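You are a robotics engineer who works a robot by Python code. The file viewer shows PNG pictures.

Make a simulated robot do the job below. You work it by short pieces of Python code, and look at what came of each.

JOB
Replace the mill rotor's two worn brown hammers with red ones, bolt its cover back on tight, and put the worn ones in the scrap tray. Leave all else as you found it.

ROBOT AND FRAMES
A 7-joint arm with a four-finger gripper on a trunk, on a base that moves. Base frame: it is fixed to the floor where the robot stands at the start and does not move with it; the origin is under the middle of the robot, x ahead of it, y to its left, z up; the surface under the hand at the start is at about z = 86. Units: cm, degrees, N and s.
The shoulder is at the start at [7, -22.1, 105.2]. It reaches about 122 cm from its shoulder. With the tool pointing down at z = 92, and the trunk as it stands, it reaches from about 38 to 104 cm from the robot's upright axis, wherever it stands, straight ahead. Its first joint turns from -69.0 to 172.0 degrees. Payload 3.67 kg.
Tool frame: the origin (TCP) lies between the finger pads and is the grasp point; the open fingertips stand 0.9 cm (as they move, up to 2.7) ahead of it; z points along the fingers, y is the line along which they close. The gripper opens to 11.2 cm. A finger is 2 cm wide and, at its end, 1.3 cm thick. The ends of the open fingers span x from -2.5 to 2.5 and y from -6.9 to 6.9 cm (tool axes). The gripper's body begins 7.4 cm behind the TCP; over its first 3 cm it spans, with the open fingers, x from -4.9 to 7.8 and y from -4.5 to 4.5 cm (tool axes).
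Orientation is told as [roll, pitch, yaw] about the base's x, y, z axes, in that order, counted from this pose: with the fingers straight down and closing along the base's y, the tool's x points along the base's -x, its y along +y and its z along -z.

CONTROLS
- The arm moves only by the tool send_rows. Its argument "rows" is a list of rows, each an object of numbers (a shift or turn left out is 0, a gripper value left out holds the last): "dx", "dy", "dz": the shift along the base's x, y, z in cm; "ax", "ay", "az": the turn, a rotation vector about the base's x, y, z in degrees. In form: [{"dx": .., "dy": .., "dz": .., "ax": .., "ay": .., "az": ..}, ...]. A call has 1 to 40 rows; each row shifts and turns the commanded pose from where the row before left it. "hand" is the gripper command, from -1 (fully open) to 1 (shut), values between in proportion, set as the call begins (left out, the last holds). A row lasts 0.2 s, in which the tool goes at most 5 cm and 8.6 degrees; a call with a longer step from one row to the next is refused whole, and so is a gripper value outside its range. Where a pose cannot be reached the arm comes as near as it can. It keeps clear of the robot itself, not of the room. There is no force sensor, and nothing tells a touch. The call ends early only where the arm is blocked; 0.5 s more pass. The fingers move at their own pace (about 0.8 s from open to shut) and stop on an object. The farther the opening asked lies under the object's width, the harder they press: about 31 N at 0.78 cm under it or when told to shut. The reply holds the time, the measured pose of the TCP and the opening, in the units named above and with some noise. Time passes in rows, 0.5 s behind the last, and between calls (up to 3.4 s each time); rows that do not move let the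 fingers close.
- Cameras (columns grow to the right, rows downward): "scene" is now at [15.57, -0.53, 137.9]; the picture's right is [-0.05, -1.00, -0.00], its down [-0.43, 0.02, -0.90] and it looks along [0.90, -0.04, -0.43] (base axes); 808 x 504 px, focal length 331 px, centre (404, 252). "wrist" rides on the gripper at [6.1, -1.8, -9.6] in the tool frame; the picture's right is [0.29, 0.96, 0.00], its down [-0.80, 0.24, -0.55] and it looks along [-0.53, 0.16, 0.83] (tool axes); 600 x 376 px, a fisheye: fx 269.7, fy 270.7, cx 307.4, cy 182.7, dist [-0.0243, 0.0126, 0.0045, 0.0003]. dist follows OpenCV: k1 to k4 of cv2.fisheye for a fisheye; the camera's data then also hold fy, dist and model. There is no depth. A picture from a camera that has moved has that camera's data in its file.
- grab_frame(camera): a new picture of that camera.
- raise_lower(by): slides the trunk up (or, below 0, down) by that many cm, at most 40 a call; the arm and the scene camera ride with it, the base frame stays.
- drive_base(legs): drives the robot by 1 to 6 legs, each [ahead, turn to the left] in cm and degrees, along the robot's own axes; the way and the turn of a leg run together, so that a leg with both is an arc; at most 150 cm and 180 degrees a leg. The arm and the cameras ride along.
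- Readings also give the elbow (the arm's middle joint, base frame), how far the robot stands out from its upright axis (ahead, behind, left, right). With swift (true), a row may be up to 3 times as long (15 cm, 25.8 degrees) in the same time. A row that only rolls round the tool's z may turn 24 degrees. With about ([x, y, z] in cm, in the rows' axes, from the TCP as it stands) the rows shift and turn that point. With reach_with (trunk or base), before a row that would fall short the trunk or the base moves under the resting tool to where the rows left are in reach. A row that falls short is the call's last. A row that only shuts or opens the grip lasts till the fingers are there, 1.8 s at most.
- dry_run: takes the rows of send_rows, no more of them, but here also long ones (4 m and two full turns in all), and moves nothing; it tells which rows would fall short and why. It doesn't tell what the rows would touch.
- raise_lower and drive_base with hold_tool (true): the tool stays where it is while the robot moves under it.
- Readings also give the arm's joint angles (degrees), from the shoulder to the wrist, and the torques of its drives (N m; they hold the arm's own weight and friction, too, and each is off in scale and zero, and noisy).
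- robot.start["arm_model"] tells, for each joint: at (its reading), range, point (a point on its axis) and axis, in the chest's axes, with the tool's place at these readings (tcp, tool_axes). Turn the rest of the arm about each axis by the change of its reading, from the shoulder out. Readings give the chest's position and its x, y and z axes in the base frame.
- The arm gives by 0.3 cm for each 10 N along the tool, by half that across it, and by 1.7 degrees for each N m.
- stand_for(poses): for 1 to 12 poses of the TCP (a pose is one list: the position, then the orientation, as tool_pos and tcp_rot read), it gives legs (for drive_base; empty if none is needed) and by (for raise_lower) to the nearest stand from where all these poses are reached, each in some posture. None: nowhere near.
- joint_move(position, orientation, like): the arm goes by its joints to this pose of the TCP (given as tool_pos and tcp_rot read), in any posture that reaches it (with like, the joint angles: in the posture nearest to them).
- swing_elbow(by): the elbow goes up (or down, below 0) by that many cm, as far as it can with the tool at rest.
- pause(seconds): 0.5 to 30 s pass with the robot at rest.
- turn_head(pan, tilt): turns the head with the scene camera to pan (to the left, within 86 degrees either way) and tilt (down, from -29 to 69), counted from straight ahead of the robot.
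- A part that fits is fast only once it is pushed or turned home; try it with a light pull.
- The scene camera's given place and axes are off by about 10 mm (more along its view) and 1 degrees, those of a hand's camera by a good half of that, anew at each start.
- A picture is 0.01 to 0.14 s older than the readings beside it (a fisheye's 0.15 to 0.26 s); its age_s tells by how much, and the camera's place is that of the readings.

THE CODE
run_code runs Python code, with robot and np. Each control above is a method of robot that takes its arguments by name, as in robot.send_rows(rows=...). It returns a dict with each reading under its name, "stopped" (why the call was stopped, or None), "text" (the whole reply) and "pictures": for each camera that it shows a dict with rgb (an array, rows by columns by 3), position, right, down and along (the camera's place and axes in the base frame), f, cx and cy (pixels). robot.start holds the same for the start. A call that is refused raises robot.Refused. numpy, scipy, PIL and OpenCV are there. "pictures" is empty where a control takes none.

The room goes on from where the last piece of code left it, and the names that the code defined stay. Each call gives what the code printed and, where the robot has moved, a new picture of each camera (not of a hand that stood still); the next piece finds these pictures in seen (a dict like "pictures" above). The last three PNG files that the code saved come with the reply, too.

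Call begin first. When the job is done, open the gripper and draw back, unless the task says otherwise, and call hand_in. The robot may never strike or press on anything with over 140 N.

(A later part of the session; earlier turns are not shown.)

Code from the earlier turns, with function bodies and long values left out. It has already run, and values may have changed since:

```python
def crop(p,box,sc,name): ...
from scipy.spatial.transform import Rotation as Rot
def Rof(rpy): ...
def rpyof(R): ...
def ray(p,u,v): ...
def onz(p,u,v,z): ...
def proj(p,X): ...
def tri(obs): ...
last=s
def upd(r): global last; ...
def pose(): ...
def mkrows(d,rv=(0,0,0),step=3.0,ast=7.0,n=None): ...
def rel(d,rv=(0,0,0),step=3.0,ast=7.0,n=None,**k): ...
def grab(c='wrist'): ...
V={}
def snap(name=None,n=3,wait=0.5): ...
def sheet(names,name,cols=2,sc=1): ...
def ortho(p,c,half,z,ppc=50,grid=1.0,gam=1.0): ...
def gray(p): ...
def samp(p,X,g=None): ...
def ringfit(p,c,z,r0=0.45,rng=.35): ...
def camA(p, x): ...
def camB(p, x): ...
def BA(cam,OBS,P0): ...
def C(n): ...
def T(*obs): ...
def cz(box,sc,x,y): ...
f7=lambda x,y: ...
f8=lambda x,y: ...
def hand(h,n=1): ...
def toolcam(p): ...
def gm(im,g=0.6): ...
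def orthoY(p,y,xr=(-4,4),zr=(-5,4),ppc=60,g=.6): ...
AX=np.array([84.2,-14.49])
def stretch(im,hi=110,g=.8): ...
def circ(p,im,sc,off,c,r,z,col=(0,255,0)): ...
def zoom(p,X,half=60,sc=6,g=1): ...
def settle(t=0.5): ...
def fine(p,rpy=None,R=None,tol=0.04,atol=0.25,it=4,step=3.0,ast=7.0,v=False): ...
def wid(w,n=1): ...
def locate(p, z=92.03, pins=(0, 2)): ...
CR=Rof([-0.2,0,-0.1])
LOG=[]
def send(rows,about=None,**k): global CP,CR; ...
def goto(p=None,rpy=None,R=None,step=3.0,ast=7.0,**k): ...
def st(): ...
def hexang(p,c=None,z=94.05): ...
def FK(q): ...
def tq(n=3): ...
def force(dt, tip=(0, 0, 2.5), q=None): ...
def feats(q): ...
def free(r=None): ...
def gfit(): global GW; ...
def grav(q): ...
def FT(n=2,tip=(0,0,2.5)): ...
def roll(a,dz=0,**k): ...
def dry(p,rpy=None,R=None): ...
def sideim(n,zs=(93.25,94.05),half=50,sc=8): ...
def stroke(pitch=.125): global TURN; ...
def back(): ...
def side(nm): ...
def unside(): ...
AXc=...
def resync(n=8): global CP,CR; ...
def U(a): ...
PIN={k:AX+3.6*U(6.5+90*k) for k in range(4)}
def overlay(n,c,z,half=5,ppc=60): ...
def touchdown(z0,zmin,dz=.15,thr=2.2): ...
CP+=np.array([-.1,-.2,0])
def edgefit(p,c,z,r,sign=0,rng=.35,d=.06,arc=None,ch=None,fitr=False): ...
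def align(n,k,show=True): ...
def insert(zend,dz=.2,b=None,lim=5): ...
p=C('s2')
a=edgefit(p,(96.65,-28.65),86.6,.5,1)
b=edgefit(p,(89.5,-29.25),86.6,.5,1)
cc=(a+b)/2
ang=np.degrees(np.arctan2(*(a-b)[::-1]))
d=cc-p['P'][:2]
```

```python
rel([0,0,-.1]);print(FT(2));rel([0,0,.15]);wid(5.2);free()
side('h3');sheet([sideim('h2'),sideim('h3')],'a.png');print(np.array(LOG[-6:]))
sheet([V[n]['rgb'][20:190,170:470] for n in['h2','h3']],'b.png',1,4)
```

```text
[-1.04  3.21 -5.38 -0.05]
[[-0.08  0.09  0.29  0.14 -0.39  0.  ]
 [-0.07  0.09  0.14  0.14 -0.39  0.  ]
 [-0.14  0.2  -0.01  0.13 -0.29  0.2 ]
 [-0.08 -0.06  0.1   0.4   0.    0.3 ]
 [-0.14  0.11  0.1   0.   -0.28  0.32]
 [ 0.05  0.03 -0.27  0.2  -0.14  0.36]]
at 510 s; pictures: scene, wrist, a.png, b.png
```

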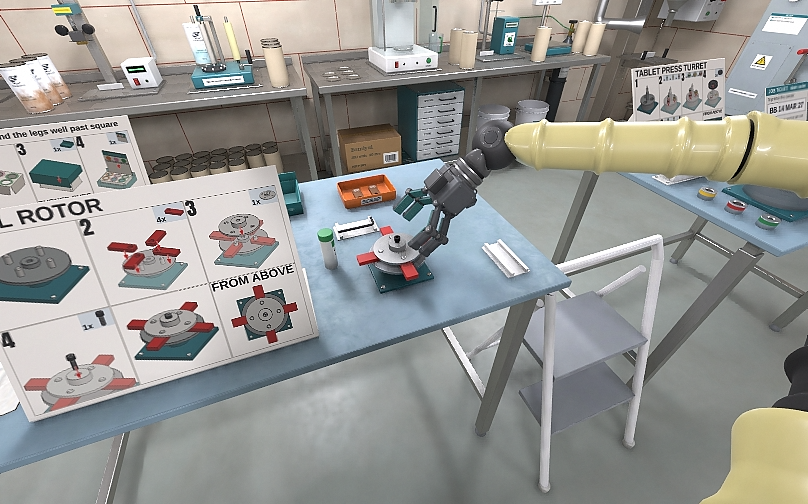

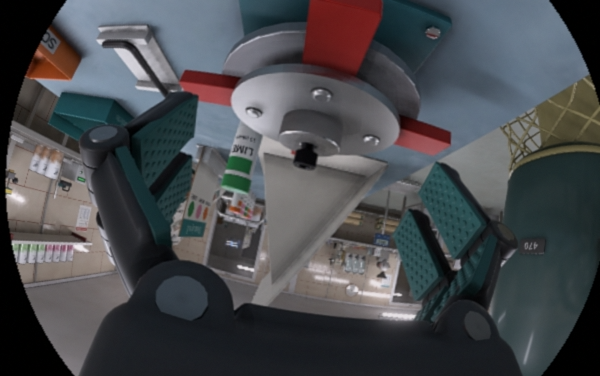

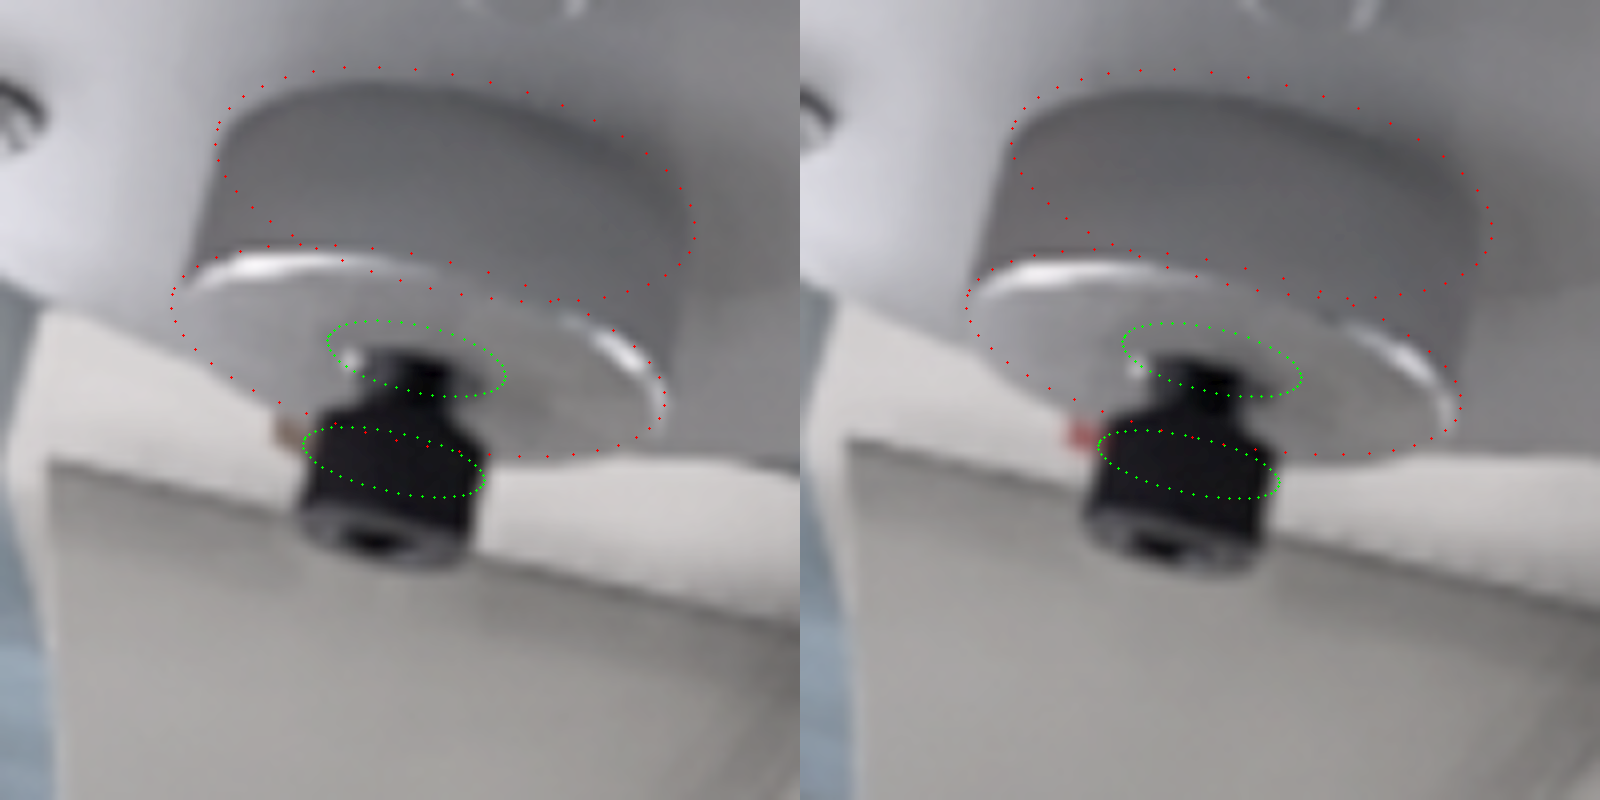

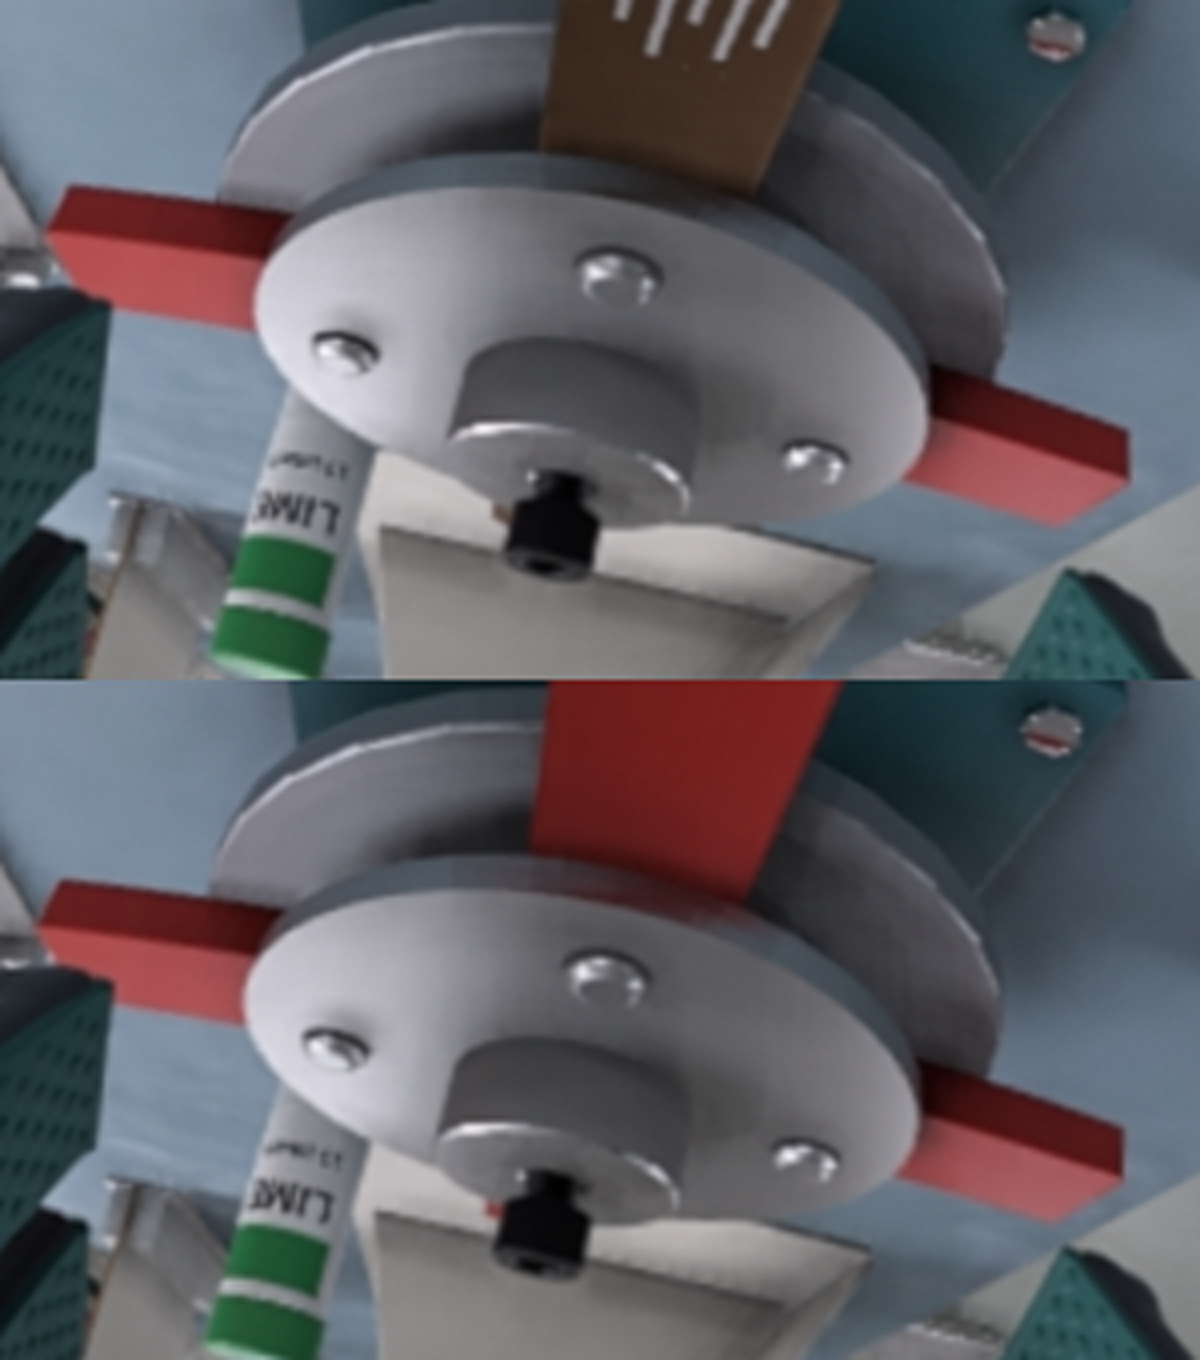

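```python
def centre(pins=(0,2)):
    p=snap(n=1);q=C(p)
    o=[]
    for i in pins:
        uv,f=ringfit(q,PIN[i],92.03,r0=.46,rng=.35);o.append(onz(q,*uv,92.03)[:2]-PIN[i])
    o=np.array(o);t=(p['P']+p['R']@[0,0,2.3])[:2]-o.mean(0)
    print('pins app',o.ravel(),'true tip',t,'off',t-AX,'z err',p['P'][2]-CP[2]);return t-AX
unside();roll(80);goto([*AXc,96.6],step=1);free();d=centre();free();gfit()
rel([-d[0],-d[1],0]);d=centre();AXc=CP[:2].copy();print(AXc)
TIN=0.
def cw(total=300,pre=.06,part=100):
    global TIN
    hand(1);print(' grip',last['grip_width'],FT(2));rel([0,0,-pre]);done=0
    while done<total:
        a=min(part,total-done);roll(-a,-.125*a/360);done+=a;TIN+=a;f=FT(2);print(' ',TIN,round(CP[2],2),last['grip_width'],f,LOG[-1][5].round(2))
        if np.hypot(*f[:2])>2.5: rel([-f[0]/70,-f[1]/70,0])
cw()
rel([0,0,.25]);print('pull',FT(3));rel([0,0,-.19])
```

```text
pins app [ 0.08 -0.01  0.1  -0.05] true tip [ 84.09 -14.35] off [-0.11  0.14] z err -0.060000000000016485
gfit 115 [0.5  0.61 0.45 0.45 0.07 0.07 0.06]
pins app [0.03 0.03 0.08 0.01] true tip [ 84.19 -14.4 ] off [-0.01  0.09] z err -0.11000000000002785
[ 84.29 -14.63]
 grip 0.67 [ 0.63 -0.81  0.43 -0.05]
  100.0 96.51 0.65 [ 0.7  -1.75  2.61  0.01] 0.0
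  200.0 96.47 0.65 [ 2.62 -1.81  2.73  0.06] -0.0
  300.0 96.44 0.65 [1.39 1.3  2.57 0.03] -0.2
pull [ 1.59 -1.51  9.96  0.03]
at 528 s; pictures: scene, wrist
```

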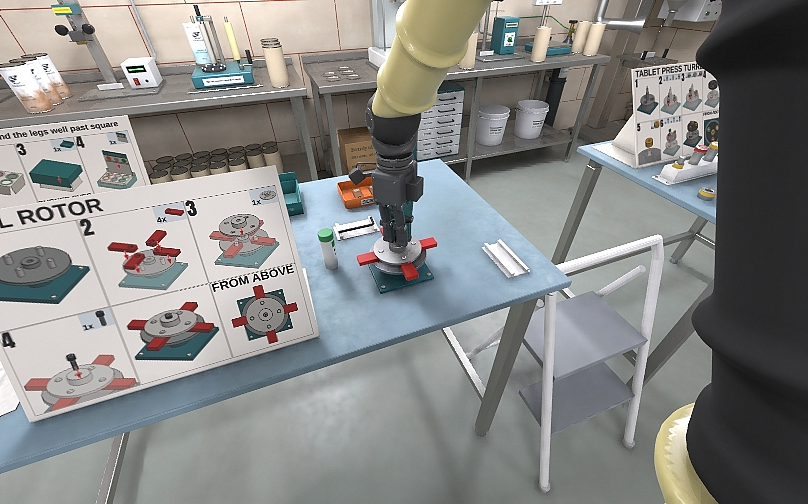

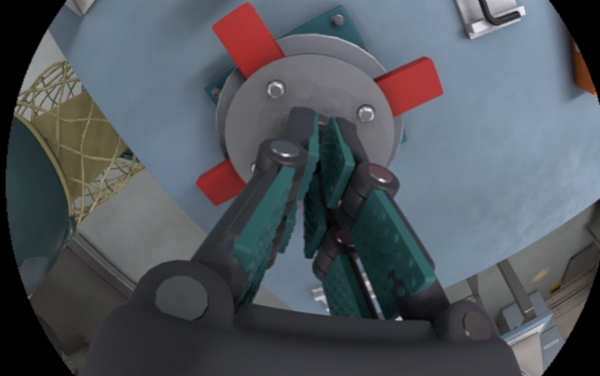

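```python
def ccw_free():
    wid(3);free();roll(150);free();roll(150);free()
for i in range(3):
    xy=CP[:2].copy();ccw_free();goto([*xy,96.62-.125*TIN/360]);cw(pre=0.0)
st()
```

```text
grip 0.44 [ 0.47 -2.53 -2.09  0.  ]
  400.0 96.48 0.41 [ 0.72 -1.5  -1.55  0.05] -0.2
  500.0 96.45 0.41 [ 0.59 -1.56 -0.49  0.03] 0.0
  600.0 96.41 0.33 [ 0.83 -0.94 -0.33  0.02] -0.3
 grip 0.4 [ 2.84  0.9  -0.46 -0.06]
  700.0 96.38 0.4 [ 1.18  1.05 -0.36 -0.01] -0.3
  800.0 96.34 0.37 [ 1.31 -2.14  1.79  0.04] -0.6
  900.0 96.31 0.37 [ 2.11  1.36 -0.83 -0.03] -0.3
 grip 0.37 [-2.4  -0.57 -0.32 -0.03]
  1000.0 96.27 0.37 [-2.24  2.45  0.47  0.01] -0.3
  1100.0 96.24 0.33 [ 1.   -1.52  2.73 -0.01] -0.1
  1200.0 96.2 0.33 [-0.24 -3.99  2.59 -0.  ] -0.4
t 572.4 cmd [ 84.24 -14.57  96.2 ] [   0.   -0. -130.] err [-0.05  0.1   0.39] [-0.02  0.28 -0.2 ] w 0.33 q [155.5, 2.1, 10.6, 113.0, -9.1, -43.7, 145.7] tq [33.01, 1.51, -0.39, -13.49, -0.13, 0.22, -0.09]
at 572 s; pictures: scene, wrist
```

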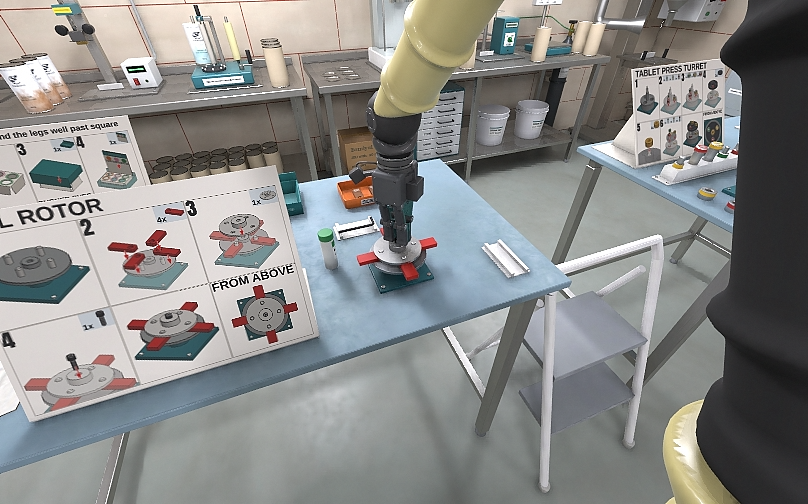

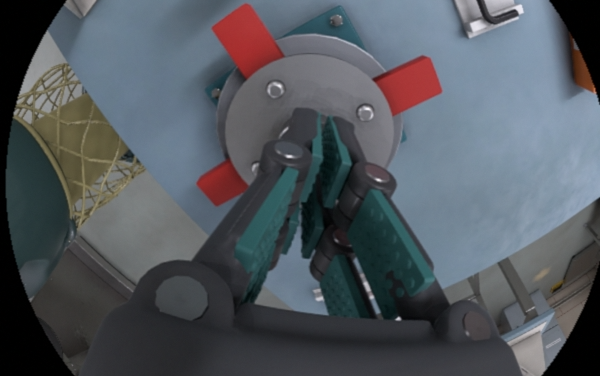

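```python
print(np.array(LOG[-10:]))
wid(3);CP[2]+=.33;roll(110);roll(110);print(np.array(LOG[-3:]))
side('h4');sheet([sideim('h0'),sideim('h4')],'a.png')
```

```text
[[ 0.02  0.12  0.23 -0.36  0.04 -0.3 ]
 [-0.04  0.1   0.29 -0.12 -0.26 -0.2 ]
 [-0.04  0.06  0.27  0.2  -0.03  0.  ]
 [-0.07  0.07  0.28  0.21  0.06 -0.1 ]
 [-0.06  0.17  0.32  0.41  0.03 -0.2 ]
 [-0.07  0.18  0.32  0.27 -0.42 -0.3 ]
 [-0.1   0.2   0.32  0.21 -0.29 -0.6 ]
 [-0.05  0.17  0.38 -0.22  0.01 -0.1 ]
 [-0.04  0.16  0.39  0.14  0.01 -0.4 ]
 [-0.05  0.1   0.39 -0.02  0.28 -0.2 ]]
[[-0.05  0.1   0.39 -0.02  0.28 -0.2 ]
 [-0.02  0.06  0.02 -0.23 -0.34 -0.1 ]
 [ 0.    0.05 -0.02  0.3  -0.1  -0.  ]]
at 582 s; pictures: scene, wrist, a.png
```

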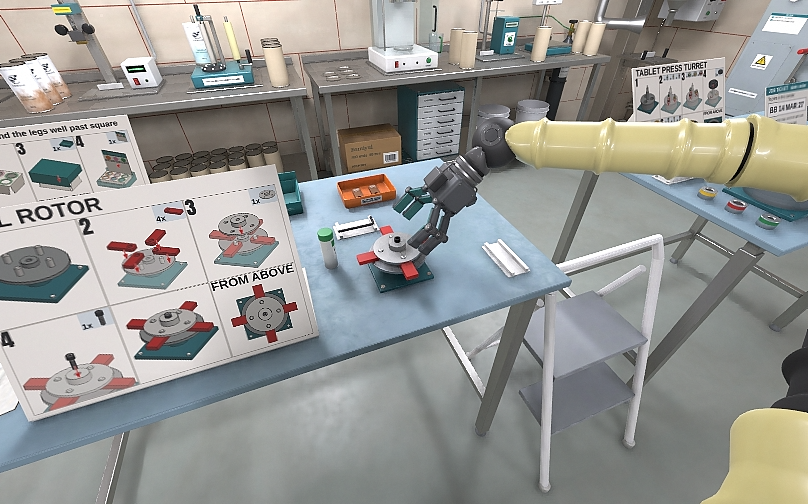

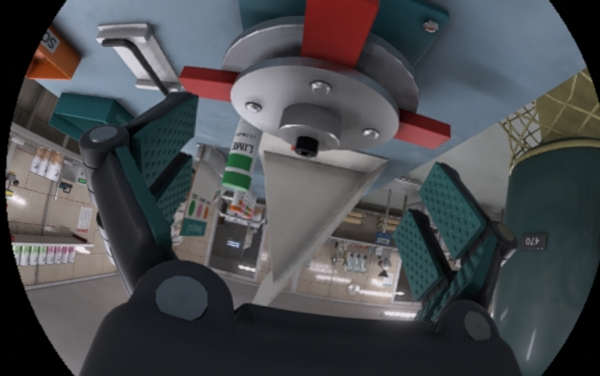

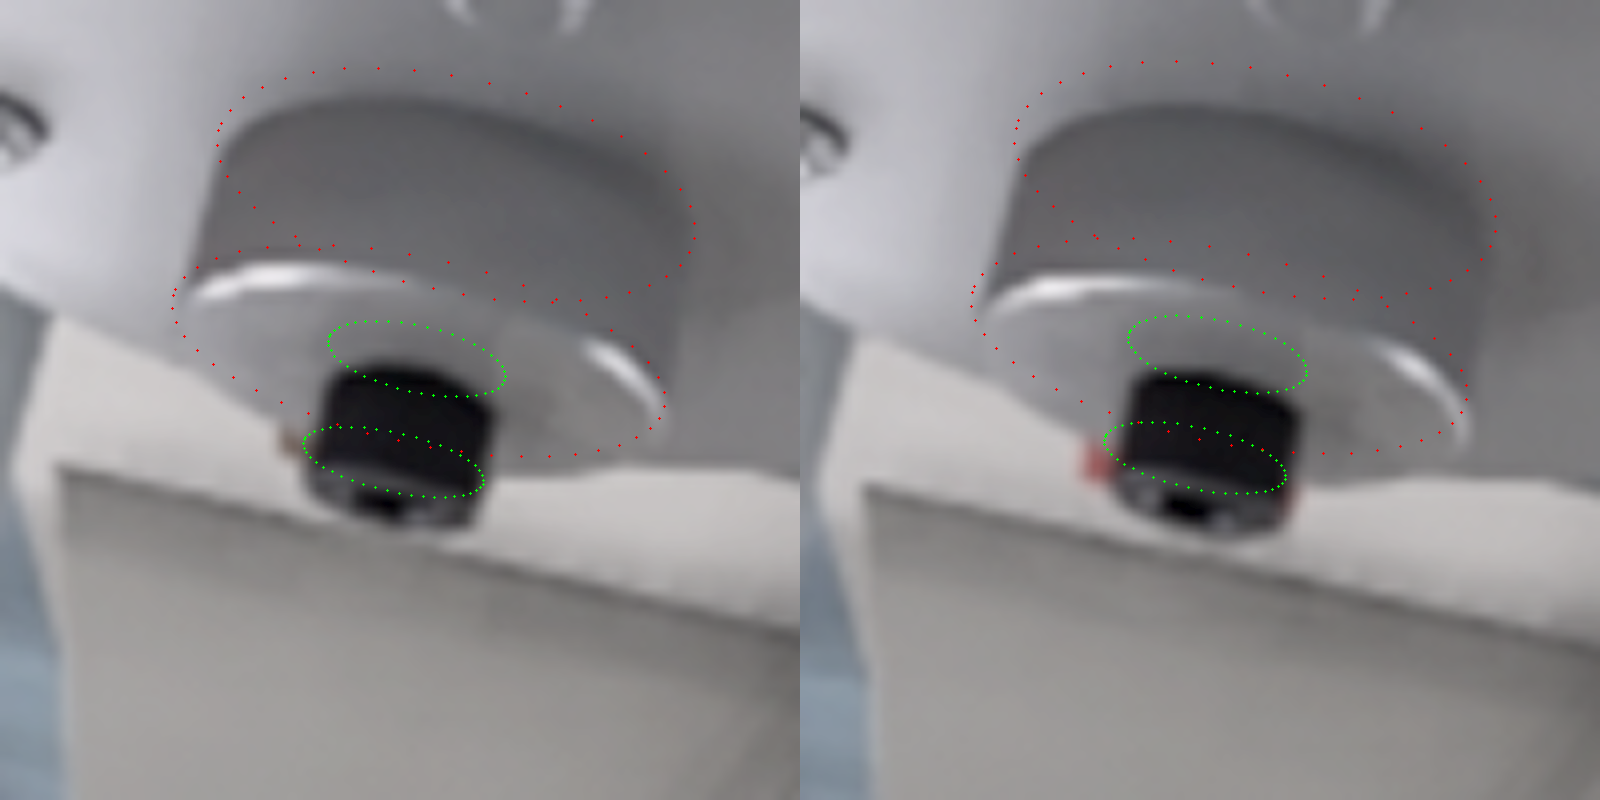

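```python
AXc=np.array([84.24,-14.57])
unside();roll(80);goto([*AXc,96.6],step=1);free();d=centre();free();gfit()
rel([-d[0],-d[1],0]);wid(1.9)
touchdown(96.4,95.7,dz=.08,thr=2.0);zt=CP[2];rel([0,0,.2]);print(FT(3));st()
hand(1);f=FT(3);print(last['grip_width'],f);rel([-f[0]/60,-f[1]/60,0])
for i in range(15):
    roll(-20,-.004);TIN+=20;t0_=last['joint torques'][6];f=FT(3);print(TIN,round(rpyof(CR)[2]),last['grip_width'],f,'t7 first',t0_,'yaw err',LOG[-1][5].round(2))
    if np.hypot(*f[:2])>2.5: rel([-f[0]/70,-f[1]/70,0])
    if abs(f[3])>.6: break
```

```text
pins app [0.03 0.08 0.05 0.05] true tip [ 84.2  -14.46] off [-0.    0.03] z err 0.12999999999998124
gfit 131 [0.5  0.59 0.44 0.44 0.07 0.07 0.06]
96.32 [ 0.08 -0.21 -0.09  0.01]
96.24 [ 0.2   0.08 -0.41 -0.05]
96.16 [-0.18 -0.17 -0.57 -0.12]
96.08 [ 0.06  0.25 -0.63 -0.05]
96.0 [ 0.46 -0.42 -3.74  0.04]
[-0.    0.08 -0.08 -0.04]
t 598.2 cmd [ 84.24 -14.6   96.2 ] [ -0.  -0. 170.] err [-0.04  0.12 -0.02] [ 0.25  0.26 -0.2 ] w 1.98 q [126.0, 41.8, 60.6, 113.0, -66.6, -77.0, -108.0] tq [36.79, -10.14, 16.71, -6.14, 0.21, 0.45, 0.03]
0.74 [ 1.21 -0.72 -0.48 -0.04]
1220.0 150 0.74 [ 0.91 -2.07  2.13  0.02] t7 first 0.06 yaw err -0.2
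1240.0 130 0.74 [-2.28 -0.66  2.28 -0.01] t7 first 0.07 yaw err -0.4
1260.0 110 0.74 [ 0.72 -1.43  2.46  0.02] t7 first 0.0 yaw err -0.5
1280.0 90 0.74 [ 1.04 -1.36  2.02  0.03] t7 first 0.01 yaw err -0.4
1300.0 70 0.74 [ 1.21 -1.41  2.11  0.04] t7 first -0.06 yaw err -0.4
1320.0 50 0.74 [ 1.33 -1.38  1.97 -0.02] t7 first 0.04 yaw err -0.3
1340.0 30 0.74 [ 1.92 -1.54  4.74  0.03] t7 first -0.13 yaw err -0.2
1360.0 10 0.74 [ 1.71 -1.35  5.66  0.03] t7 first 0.01 yaw err -0.4
1380.0 -10 0.74 [ 1.56 -1.83  2.22  0.01] t7 first -0.02 yaw err -0.3
1400.0 -30 0.74 [ 1.37 -1.33  2.45 -0.01] t7 first 0.05 yaw err -0.4
1420.0 -50 0.74 [ 1.78 -1.65  5.51 -0.09] t7 first 0.1 yaw err -0.2
1440.0 -70 0.48 [ 1.14 -2.    4.31 -0.01] t7 first 0.01 yaw err -0.1
1460.0 -90 0.48 [ 1.51  2.18  2.27 -0.06] t7 first 0.14 yaw err 0.1
1480.0 -110 0.44 [ 0.68 -0.52  6.01 -0.16] t7 first 0.14 yaw err 0.2
1500.0 -130 0.44 [ 0.7   0.04  2.59 -0.2 ] t7 first 0.17 yaw err 0.3
at 628 s; pictures: scene, wrist
```

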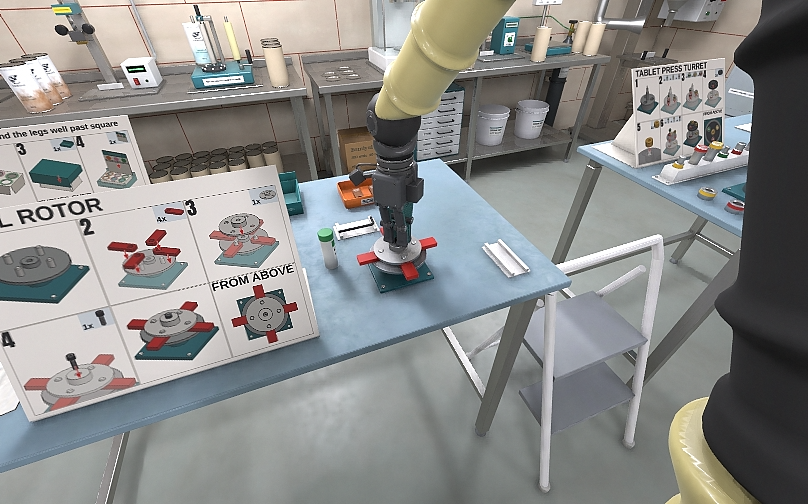

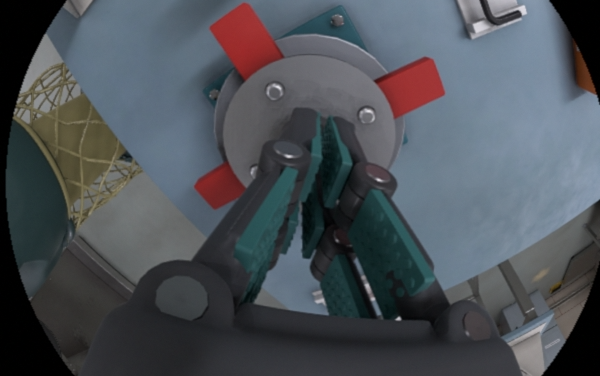

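```python
def hexlook(tag,yaws=(-60,0,60)):
    goto([*CP[:2],98.5],step=1.5);hand(-1);ims=[];hs=[]
    for y in yaws:
        c=AX+5.0*U(y+16)
        goto([*c,98.5],[0,0,y],ast=8);goto([*c,95],step=2);snap(tag+str(y),n=3);free()
        h=hexang(tag+str(y),z=94.15);hs.append(h[1]*np.exp(6j*np.radians(h[0])));print(y,h)
        ims.append(stretch(ortho(C(tag+str(y)),h[2],.8,94.15,200,grid=0),90));goto([*c,98.5])
    print('hex',np.degrees(np.angle(sum(hs)))/6);return ims
wid(3);I1=hexlook('x1');sheet(I1,'a.png',3)
```

```text
-60 (-7.3, 1.4, array([ 84.34, -14.53,  94.15]))
0 (1.5, 3.4, array([ 84.18, -14.45,  94.15]))
60 (9.2, 0.4, array([ 84.12, -14.49,  94.15]))
hex -0.22568900003326228
at 643 s; pictures: scene, wrist, a.png
```

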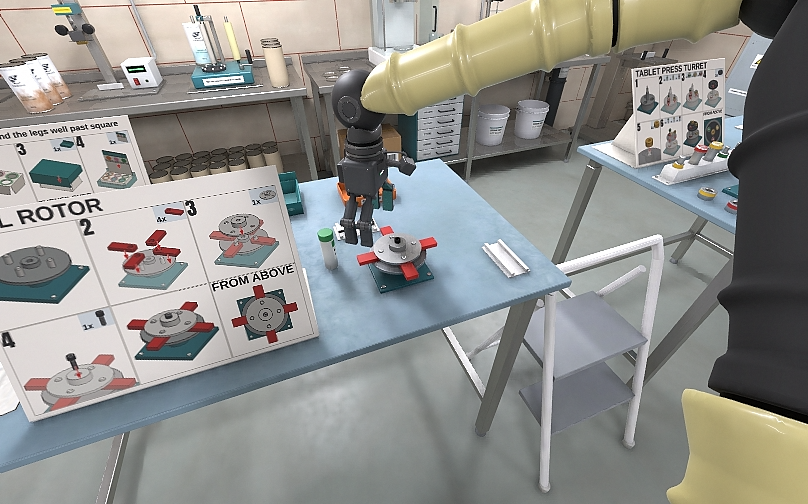

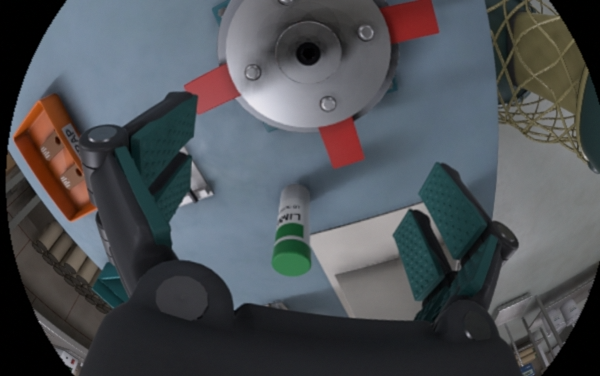

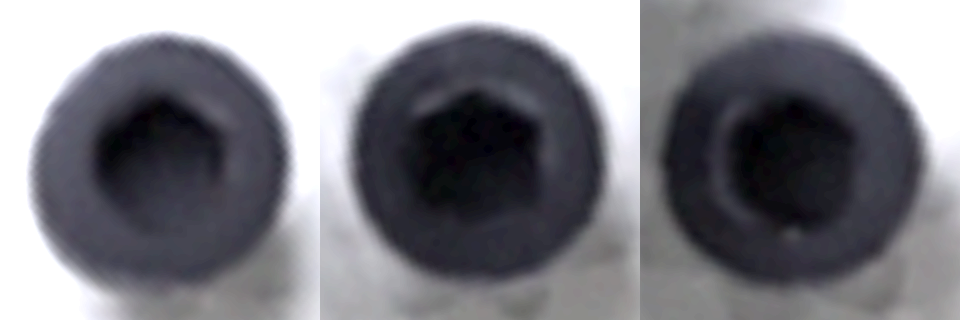

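```python
wid(3);goto([*AXc,98.5],[0,0,60]);goto([*AXc,96.6],step=1);free();d=centre();free();gfit()
rel([-d[0],-d[1],0]);wid(1.9)
touchdown(96.35,95.7,dz=.08,thr=2.0);zt=CP[2];rel([0,0,.18]);print(FT(3));st()
hand(1);f=FT(3);print(last['grip_width'],f);rel([-f[0]/60,-f[1]/60,0])
for a in [3,3,3,3,4,4,5,5,10,10,20,20]:
    roll(-a);t0_=last['joint torques'][6];f=FT(4);print(round(rpyof(CR)[2]),last['grip_width'],f,'t7 first',t0_,'yaw err',LOG[-1][5].round(2))
    if np.hypot(*f[:2])>2.5: rel([-f[0]/70,-f[1]/70,0])
    if abs(f[3])>.8: break
wid(3);I2=hexlook('x2',(-60,0));sheet(I1[:2]+I2,'a.png',4)
```

```text
pins app [ 0.2   0.11 -0.04 -0.01] true tip [ 84.19 -14.41] off [-0.01  0.08] z err 0.04000000000000625
gfit 136 [0.5  0.59 0.44 0.43 0.07 0.07 0.06]
96.27 [ 0.48  0.21 -0.86  0.06]
96.19 [ 0.31 -0.19  0.24  0.07]
96.11 [ 0.38 -0.15 -0.18  0.08]
96.03 [ 0.47  0.07 -0.71 -0.  ]
95.95 [-0.17 -0.87 -1.99 -0.02]
95.87 [ 1.09  1.4  -4.12 -0.02]
[-0.06  0.12  0.16 -0.01]
t 656.5 cmd [ 84.25 -14.65  96.05] [ 0.  0. 60.] err [0.01 0.05 0.26] [ 0.04 -0.14 -0.3 ] w 1.9 q [136.2, 36.0, 47.0, 113.2, -59.3, -67.7, -2.9] tq [35.31, -11.32, 14.09, -7.96, 0.2, 0.33, 0.04]
0.41 [ 1.35 -1.99 -2.37 -0.04]
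57 0.39 [ 0.48 -0.41 -3.34 -0.05] t7 first 0.0 yaw err 0.2
54 0.39 [ 0.04 -0.81 -2.39 -0.1 ] t7 first -0.11 yaw err 0.3
51 0.39 [-0.24 -0.89 -3.1  -0.15] t7 first 0.1 yaw err 0.4
48 0.43 [ 0.53 -0.64 -3.24 -0.09] t7 first -0.01 yaw err 0.2
44 0.48 [ 0.12 -0.27 -3.1  -0.14] t7 first 0.23 yaw err 0.5
40 0.46 [-0.32 -1.19 -2.62 -0.16] t7 first 0.2 yaw err 0.4
35 0.51 [-0.36 -0.82 -2.63 -0.19] t7 first 0.19 yaw err 0.5
30 0.54 [ 0.18 -0.04 -3.26 -0.2 ] t7 first 0.34 yaw err 0.2
20 0.59 [-0.31 -0.72 -2.16 -0.27] t7 first 0.31 yaw err 0.5
10 0.62 [-0.37 -0.28 -5.7  -0.27] t7 first 0.3 yaw err 0.3
-10 0.68 [ 0.07  0.53 -3.02 -0.33] t7 first 0.35 yaw err 0.7
-30 0.65 [-0.51  0.36 -3.57 -0.39] t7 first 0.58 yaw err 0.6
-60 (-12.0, 1.7, array([ 84.12, -14.45,  94.15]))
0 (-10.1, 2.4, array([ 84.26, -14.41,  94.15]))
hex -10.887283418499068
at 693 s; pictures: scene, wrist, a.png
```

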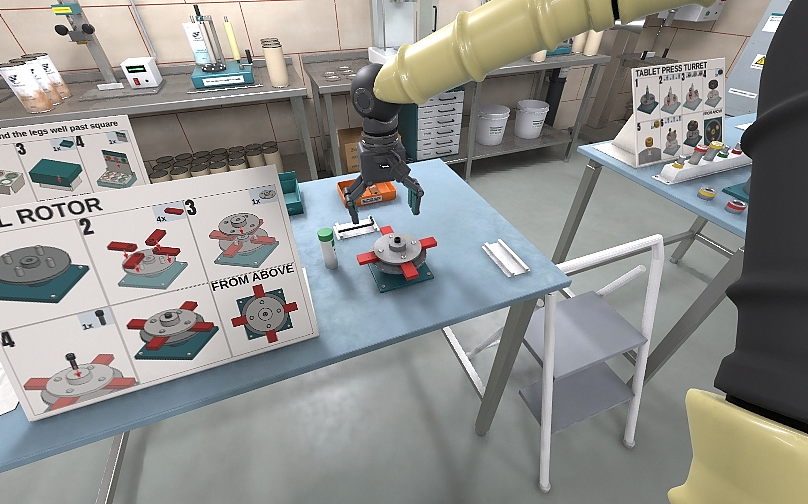

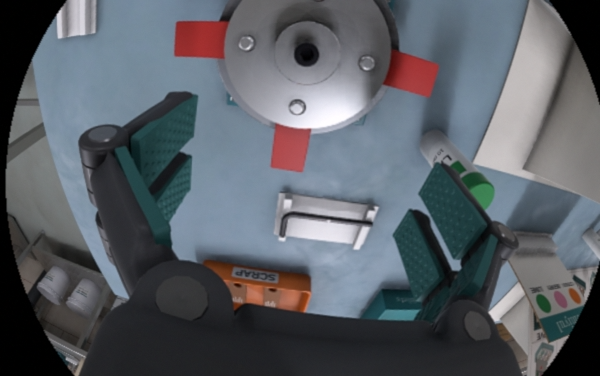

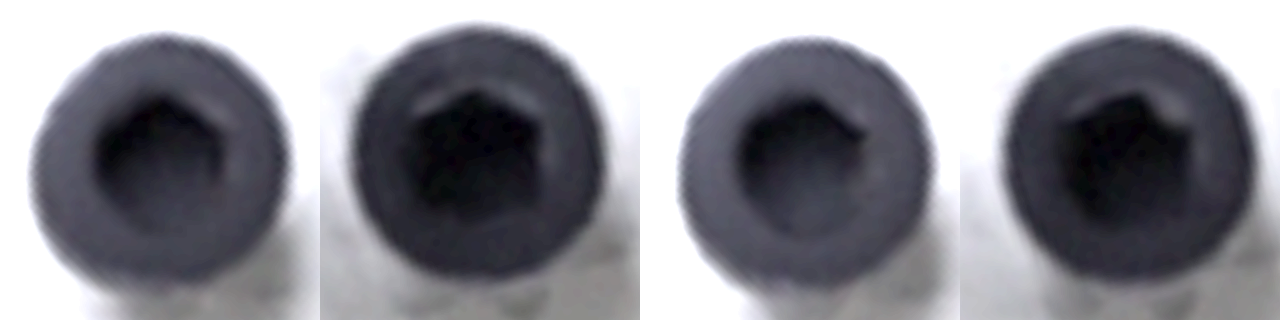

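```python
CP[2]+=.1
def fingertight(y0,steps,lim=1.0):
    wid(3);goto([*AXc,98.5],[0,0,y0]);goto([*AXc,96.6],step=1);free();d=centre();free();gfit()
    rel([-d[0],-d[1],0]);wid(1.9)
    touchdown(96.35,95.7,dz=.08,thr=2.0);rel([0,0,.14]);st()
    hand(1);f=FT(3);print(last['grip_width'],f);rel([-f[0]/60,-f[1]/60,0])
    for a in steps:
        roll(-a);t0_=last['joint torques'][6];f=FT(4);print(round(rpyof(CR)[2]),last['grip_width'],f,'t7 first',t0_,'yaw err',LOG[-1][5].round(2))
        if np.hypot(*f[:2])>2.5: rel([-f[0]/70,-f[1]/70,0])
        if abs(f[3])>lim: break
    wid(3)
fingertight(60,[3,3,4,5,5,10,10,10,10,20,20,20,20])
I3=hexlook('x3',(-60,0));sheet(I2+I3,'a.png',4)
```

```text
pins app [ 0.1   0.12 -0.02 -0.02] true tip [ 84.13 -14.38] off [-0.07  0.11] z err 0.0
gfit 140 [0.5  0.58 0.44 0.43 0.07 0.07 0.06]
96.27 [ 0.58  0.06 -1.44  0.06]
96.19 [ 0.17 -0.03 -0.78  0.05]
96.11 [-0.07 -0.15 -0.47 -0.06]
96.03 [ 0.58 -0.75 -3.59  0.09]
t 704.6 cmd [ 84.31 -14.68  96.17] [ 0.  0. 60.] err [0.05 0.01 0.16] [ 0.48 -0.16 -0.3 ] w 1.91 q [135.2, 36.8, 48.2, 113.2, -60.2, -68.3, -2.5] tq [36.11, -11.54, 14.75, -8.1, 0.2, 0.35, 0.09]
0.45 [ 3.15 -2.01 -0.82  0.06]
57 0.41 [ 0.6  -2.04 -3.32 -0.07] t7 first 0.08 yaw err -0.1
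54 0.36 [ 0.92 -1.52 -3.63 -0.01] t7 first 0.1 yaw err 0.3
50 0.44 [ 0.54 -1.43 -3.5  -0.2 ] t7 first 0.24 yaw err 0.4
45 0.44 [-0.11 -1.69 -3.16 -0.16] t7 first 0.12 yaw err 0.1
40 0.49 [ 0.11 -1.07 -3.22 -0.24] t7 first 0.39 yaw err 0.6
30 0.59 [-0.16 -2.05 -3.11 -0.29] t7 first 0.36 yaw err 0.3
20 0.68 [ 0.26 -0.81 -3.56 -0.46] t7 first 0.6 yaw err 0.9
10 0.68 [-0.25 -0.98 -2.79 -0.43] t7 first 0.57 yaw err 1.1
0 0.7 [-0.92 -1.12 -2.68 -0.62] t7 first 0.79 yaw err 1.2
-20 0.31 [-1.02 -0.15 -2.38 -0.91] t7 first 0.84 yaw err 1.8
-40 0.45 [-3.4  -0.17 -0.6  -0.39] t7 first 0.29 yaw err 1.0
-60 1.08 [ 0.91 -2.87 -0.1   0.55] t7 first -0.78 yaw err -0.7
-80 1.2 [ 0.36  3.    2.99 -0.32] t7 first 0.48 yaw err 0.6
-60 (18.0, 1.4, array([ 84.32, -14.41,  94.15]))
0 (20.1, 3.1, array([ 84.22, -14.43,  94.15]))
hex 19.448042349050116
at 745 s; pictures: scene, wrist, a.png
```

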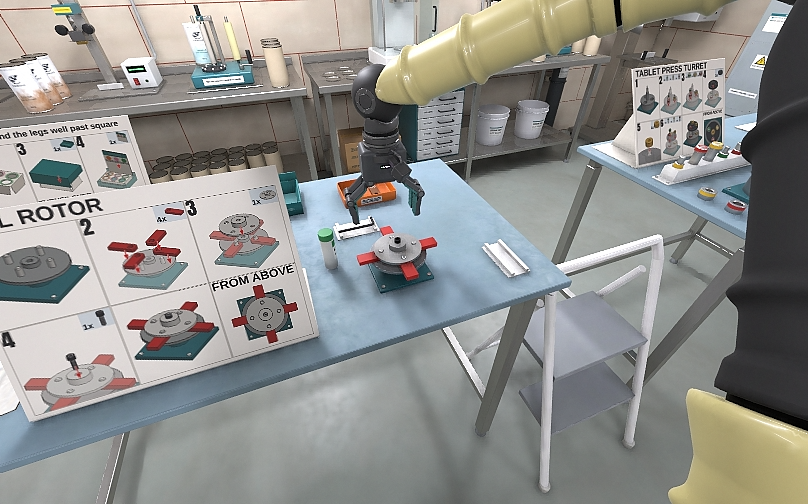

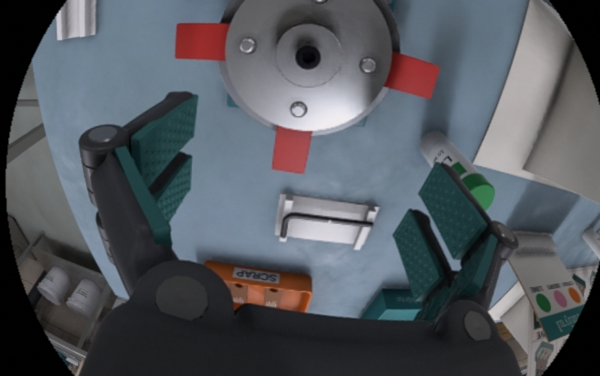

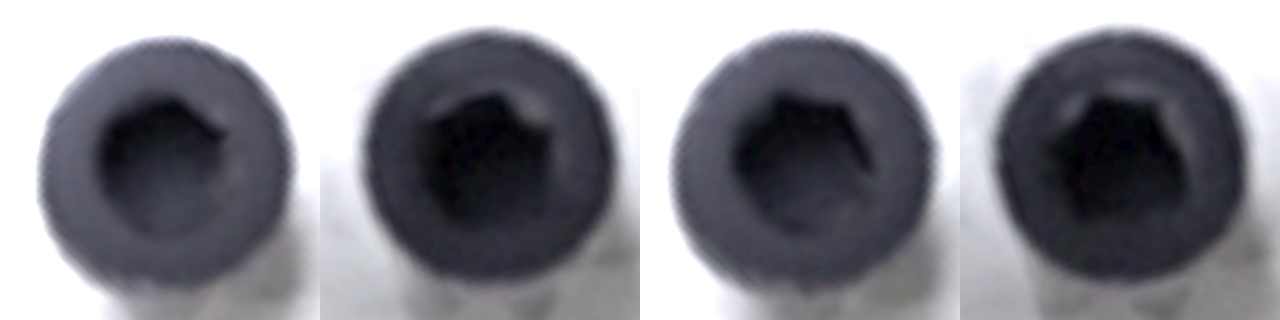

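```python
fingertight(60,[5]*16,lim=.72)
I4=hexlook('x4',(-60,0));sheet(I3+I4,'a.png',4)
```

```text
pins app [ 0.18 -0.09 -0.07 -0.09] true tip [ 84.21 -14.45] off [0.01 0.04] z err 0.010000000000005116
gfit 144 [0.49 0.58 0.43 0.43 0.07 0.07 0.06]
96.27 [ 0.09 -0.13 -0.49  0.08]
96.19 [-0.18 -0.06 -0.36  0.03]
96.11 [-0.26 -0.78 -1.44  0.06]
96.03 [ 0.67  1.56 -3.81  0.02]
t 756.4 cmd [ 84.23 -14.61  96.17] [ 0.  0. 60.] err [-0.17  0.19  0.04] [ 0.22 -0.01 -0.3 ] w 1.88 q [134.9, 37.0, 48.7, 113.4, -60.5, -68.7, -1.9] tq [35.1, -12.27, 15.47, -8.31, 0.31, 0.19, -0.04]
0.58 [-1.55  0.9  -0.33 -0.18]
55 0.65 [-0.28 -0.93 -0.54 -0.57] t7 first 0.71 yaw err 1.1
50 0.73 [ 0.1   2.18  0.11 -0.95] t7 first 1.01 yaw err 1.5
-60 (10.8, 1.4, array([ 84.24, -14.43,  94.15]))
0 (17.3, 2.7, array([ 84.12, -14.39,  94.15]))
hex 15.117737281442897
at 775 s; pictures: scene, wrist, a.png
```

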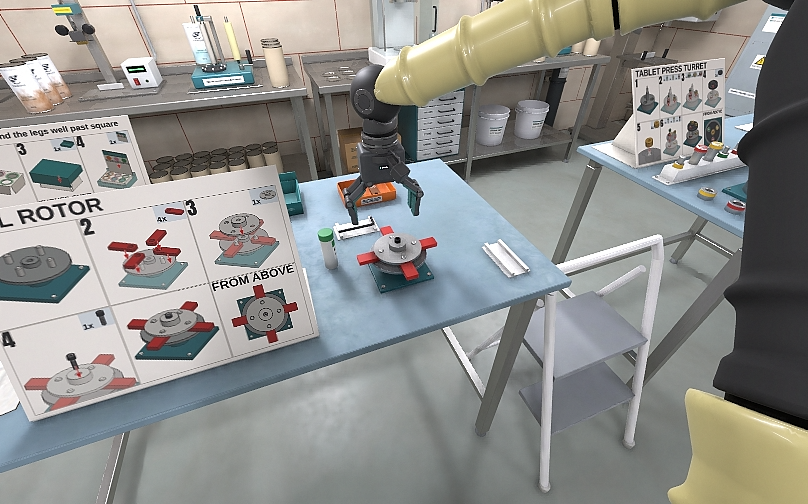

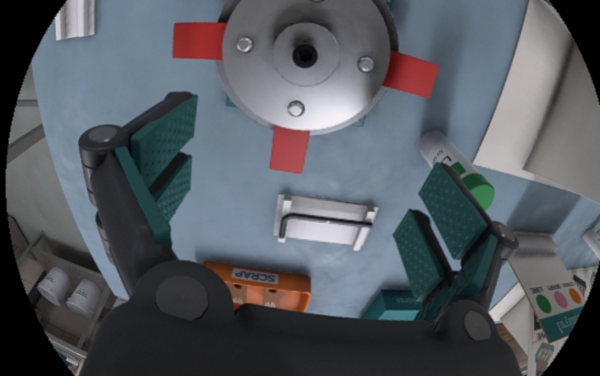

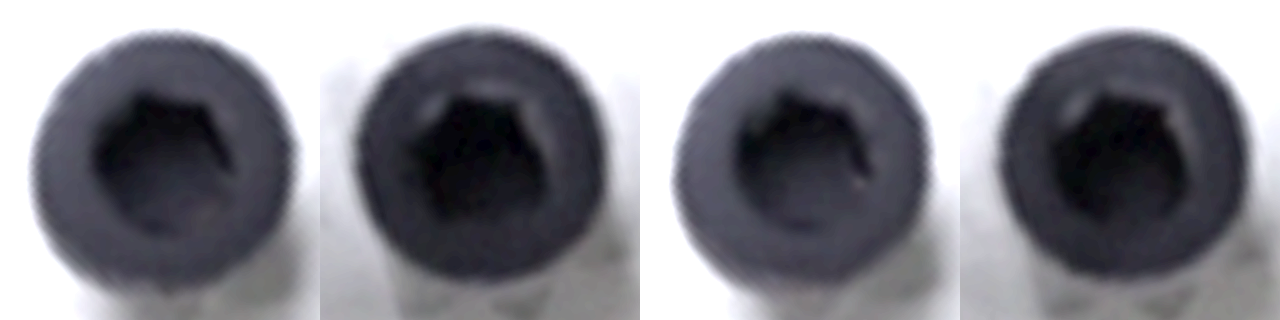

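```python
def keyR(yaw,phi):
    l=np.r_[U(yaw),0];return Rot.from_rotvec(-l*phi,degrees=True).as_matrix()@Rof([0,0,yaw])
goto([95,-14,101],[0,0,50]);goto([99.5,-7.5,98],[0,0,96.5]);free();goto([99.5,-6.5,93.5]);snap('y0');free();st()
wid(3)
goto([98.3,-7.3,93.5],R=keyR(96.5,24));snap('y1');free();st()
sheet([ortho(C(n),(100.5,-7.5),(4,6),87.5,60,gam=.8) for n in ['d7','d8','y0','y1']],'a.png',2)
```

```text
t 779.9 cmd [99.5 -6.5 93.5] [-0.  -0.  96.5] err [-0.06  0.32 -0.01] [ 0.28  0.23 -0.2 ] w 11.2 q [118.8, 24.8, 58.6, 88.1, -62.0, -74.4, -44.3] tq [46.13, -4.68, 14.25, -7.82, 0.45, 0.56, -0.01]
t 782.8 cmd [98.3 -7.3 93.5] [-24.    0.   96.5] err [-0.09  0.13 -0.12] [ 0.59  0.17 -0.2 ] w 2.98 q [125.7, 29.9, 52.9, 105.5, -86.2, -54.6, -24.9] tq [40.83, -6.53, 15.97, -8.3, -0.2, 0.55, -0.14]
at 783 s; pictures: scene, wrist, a.png
```

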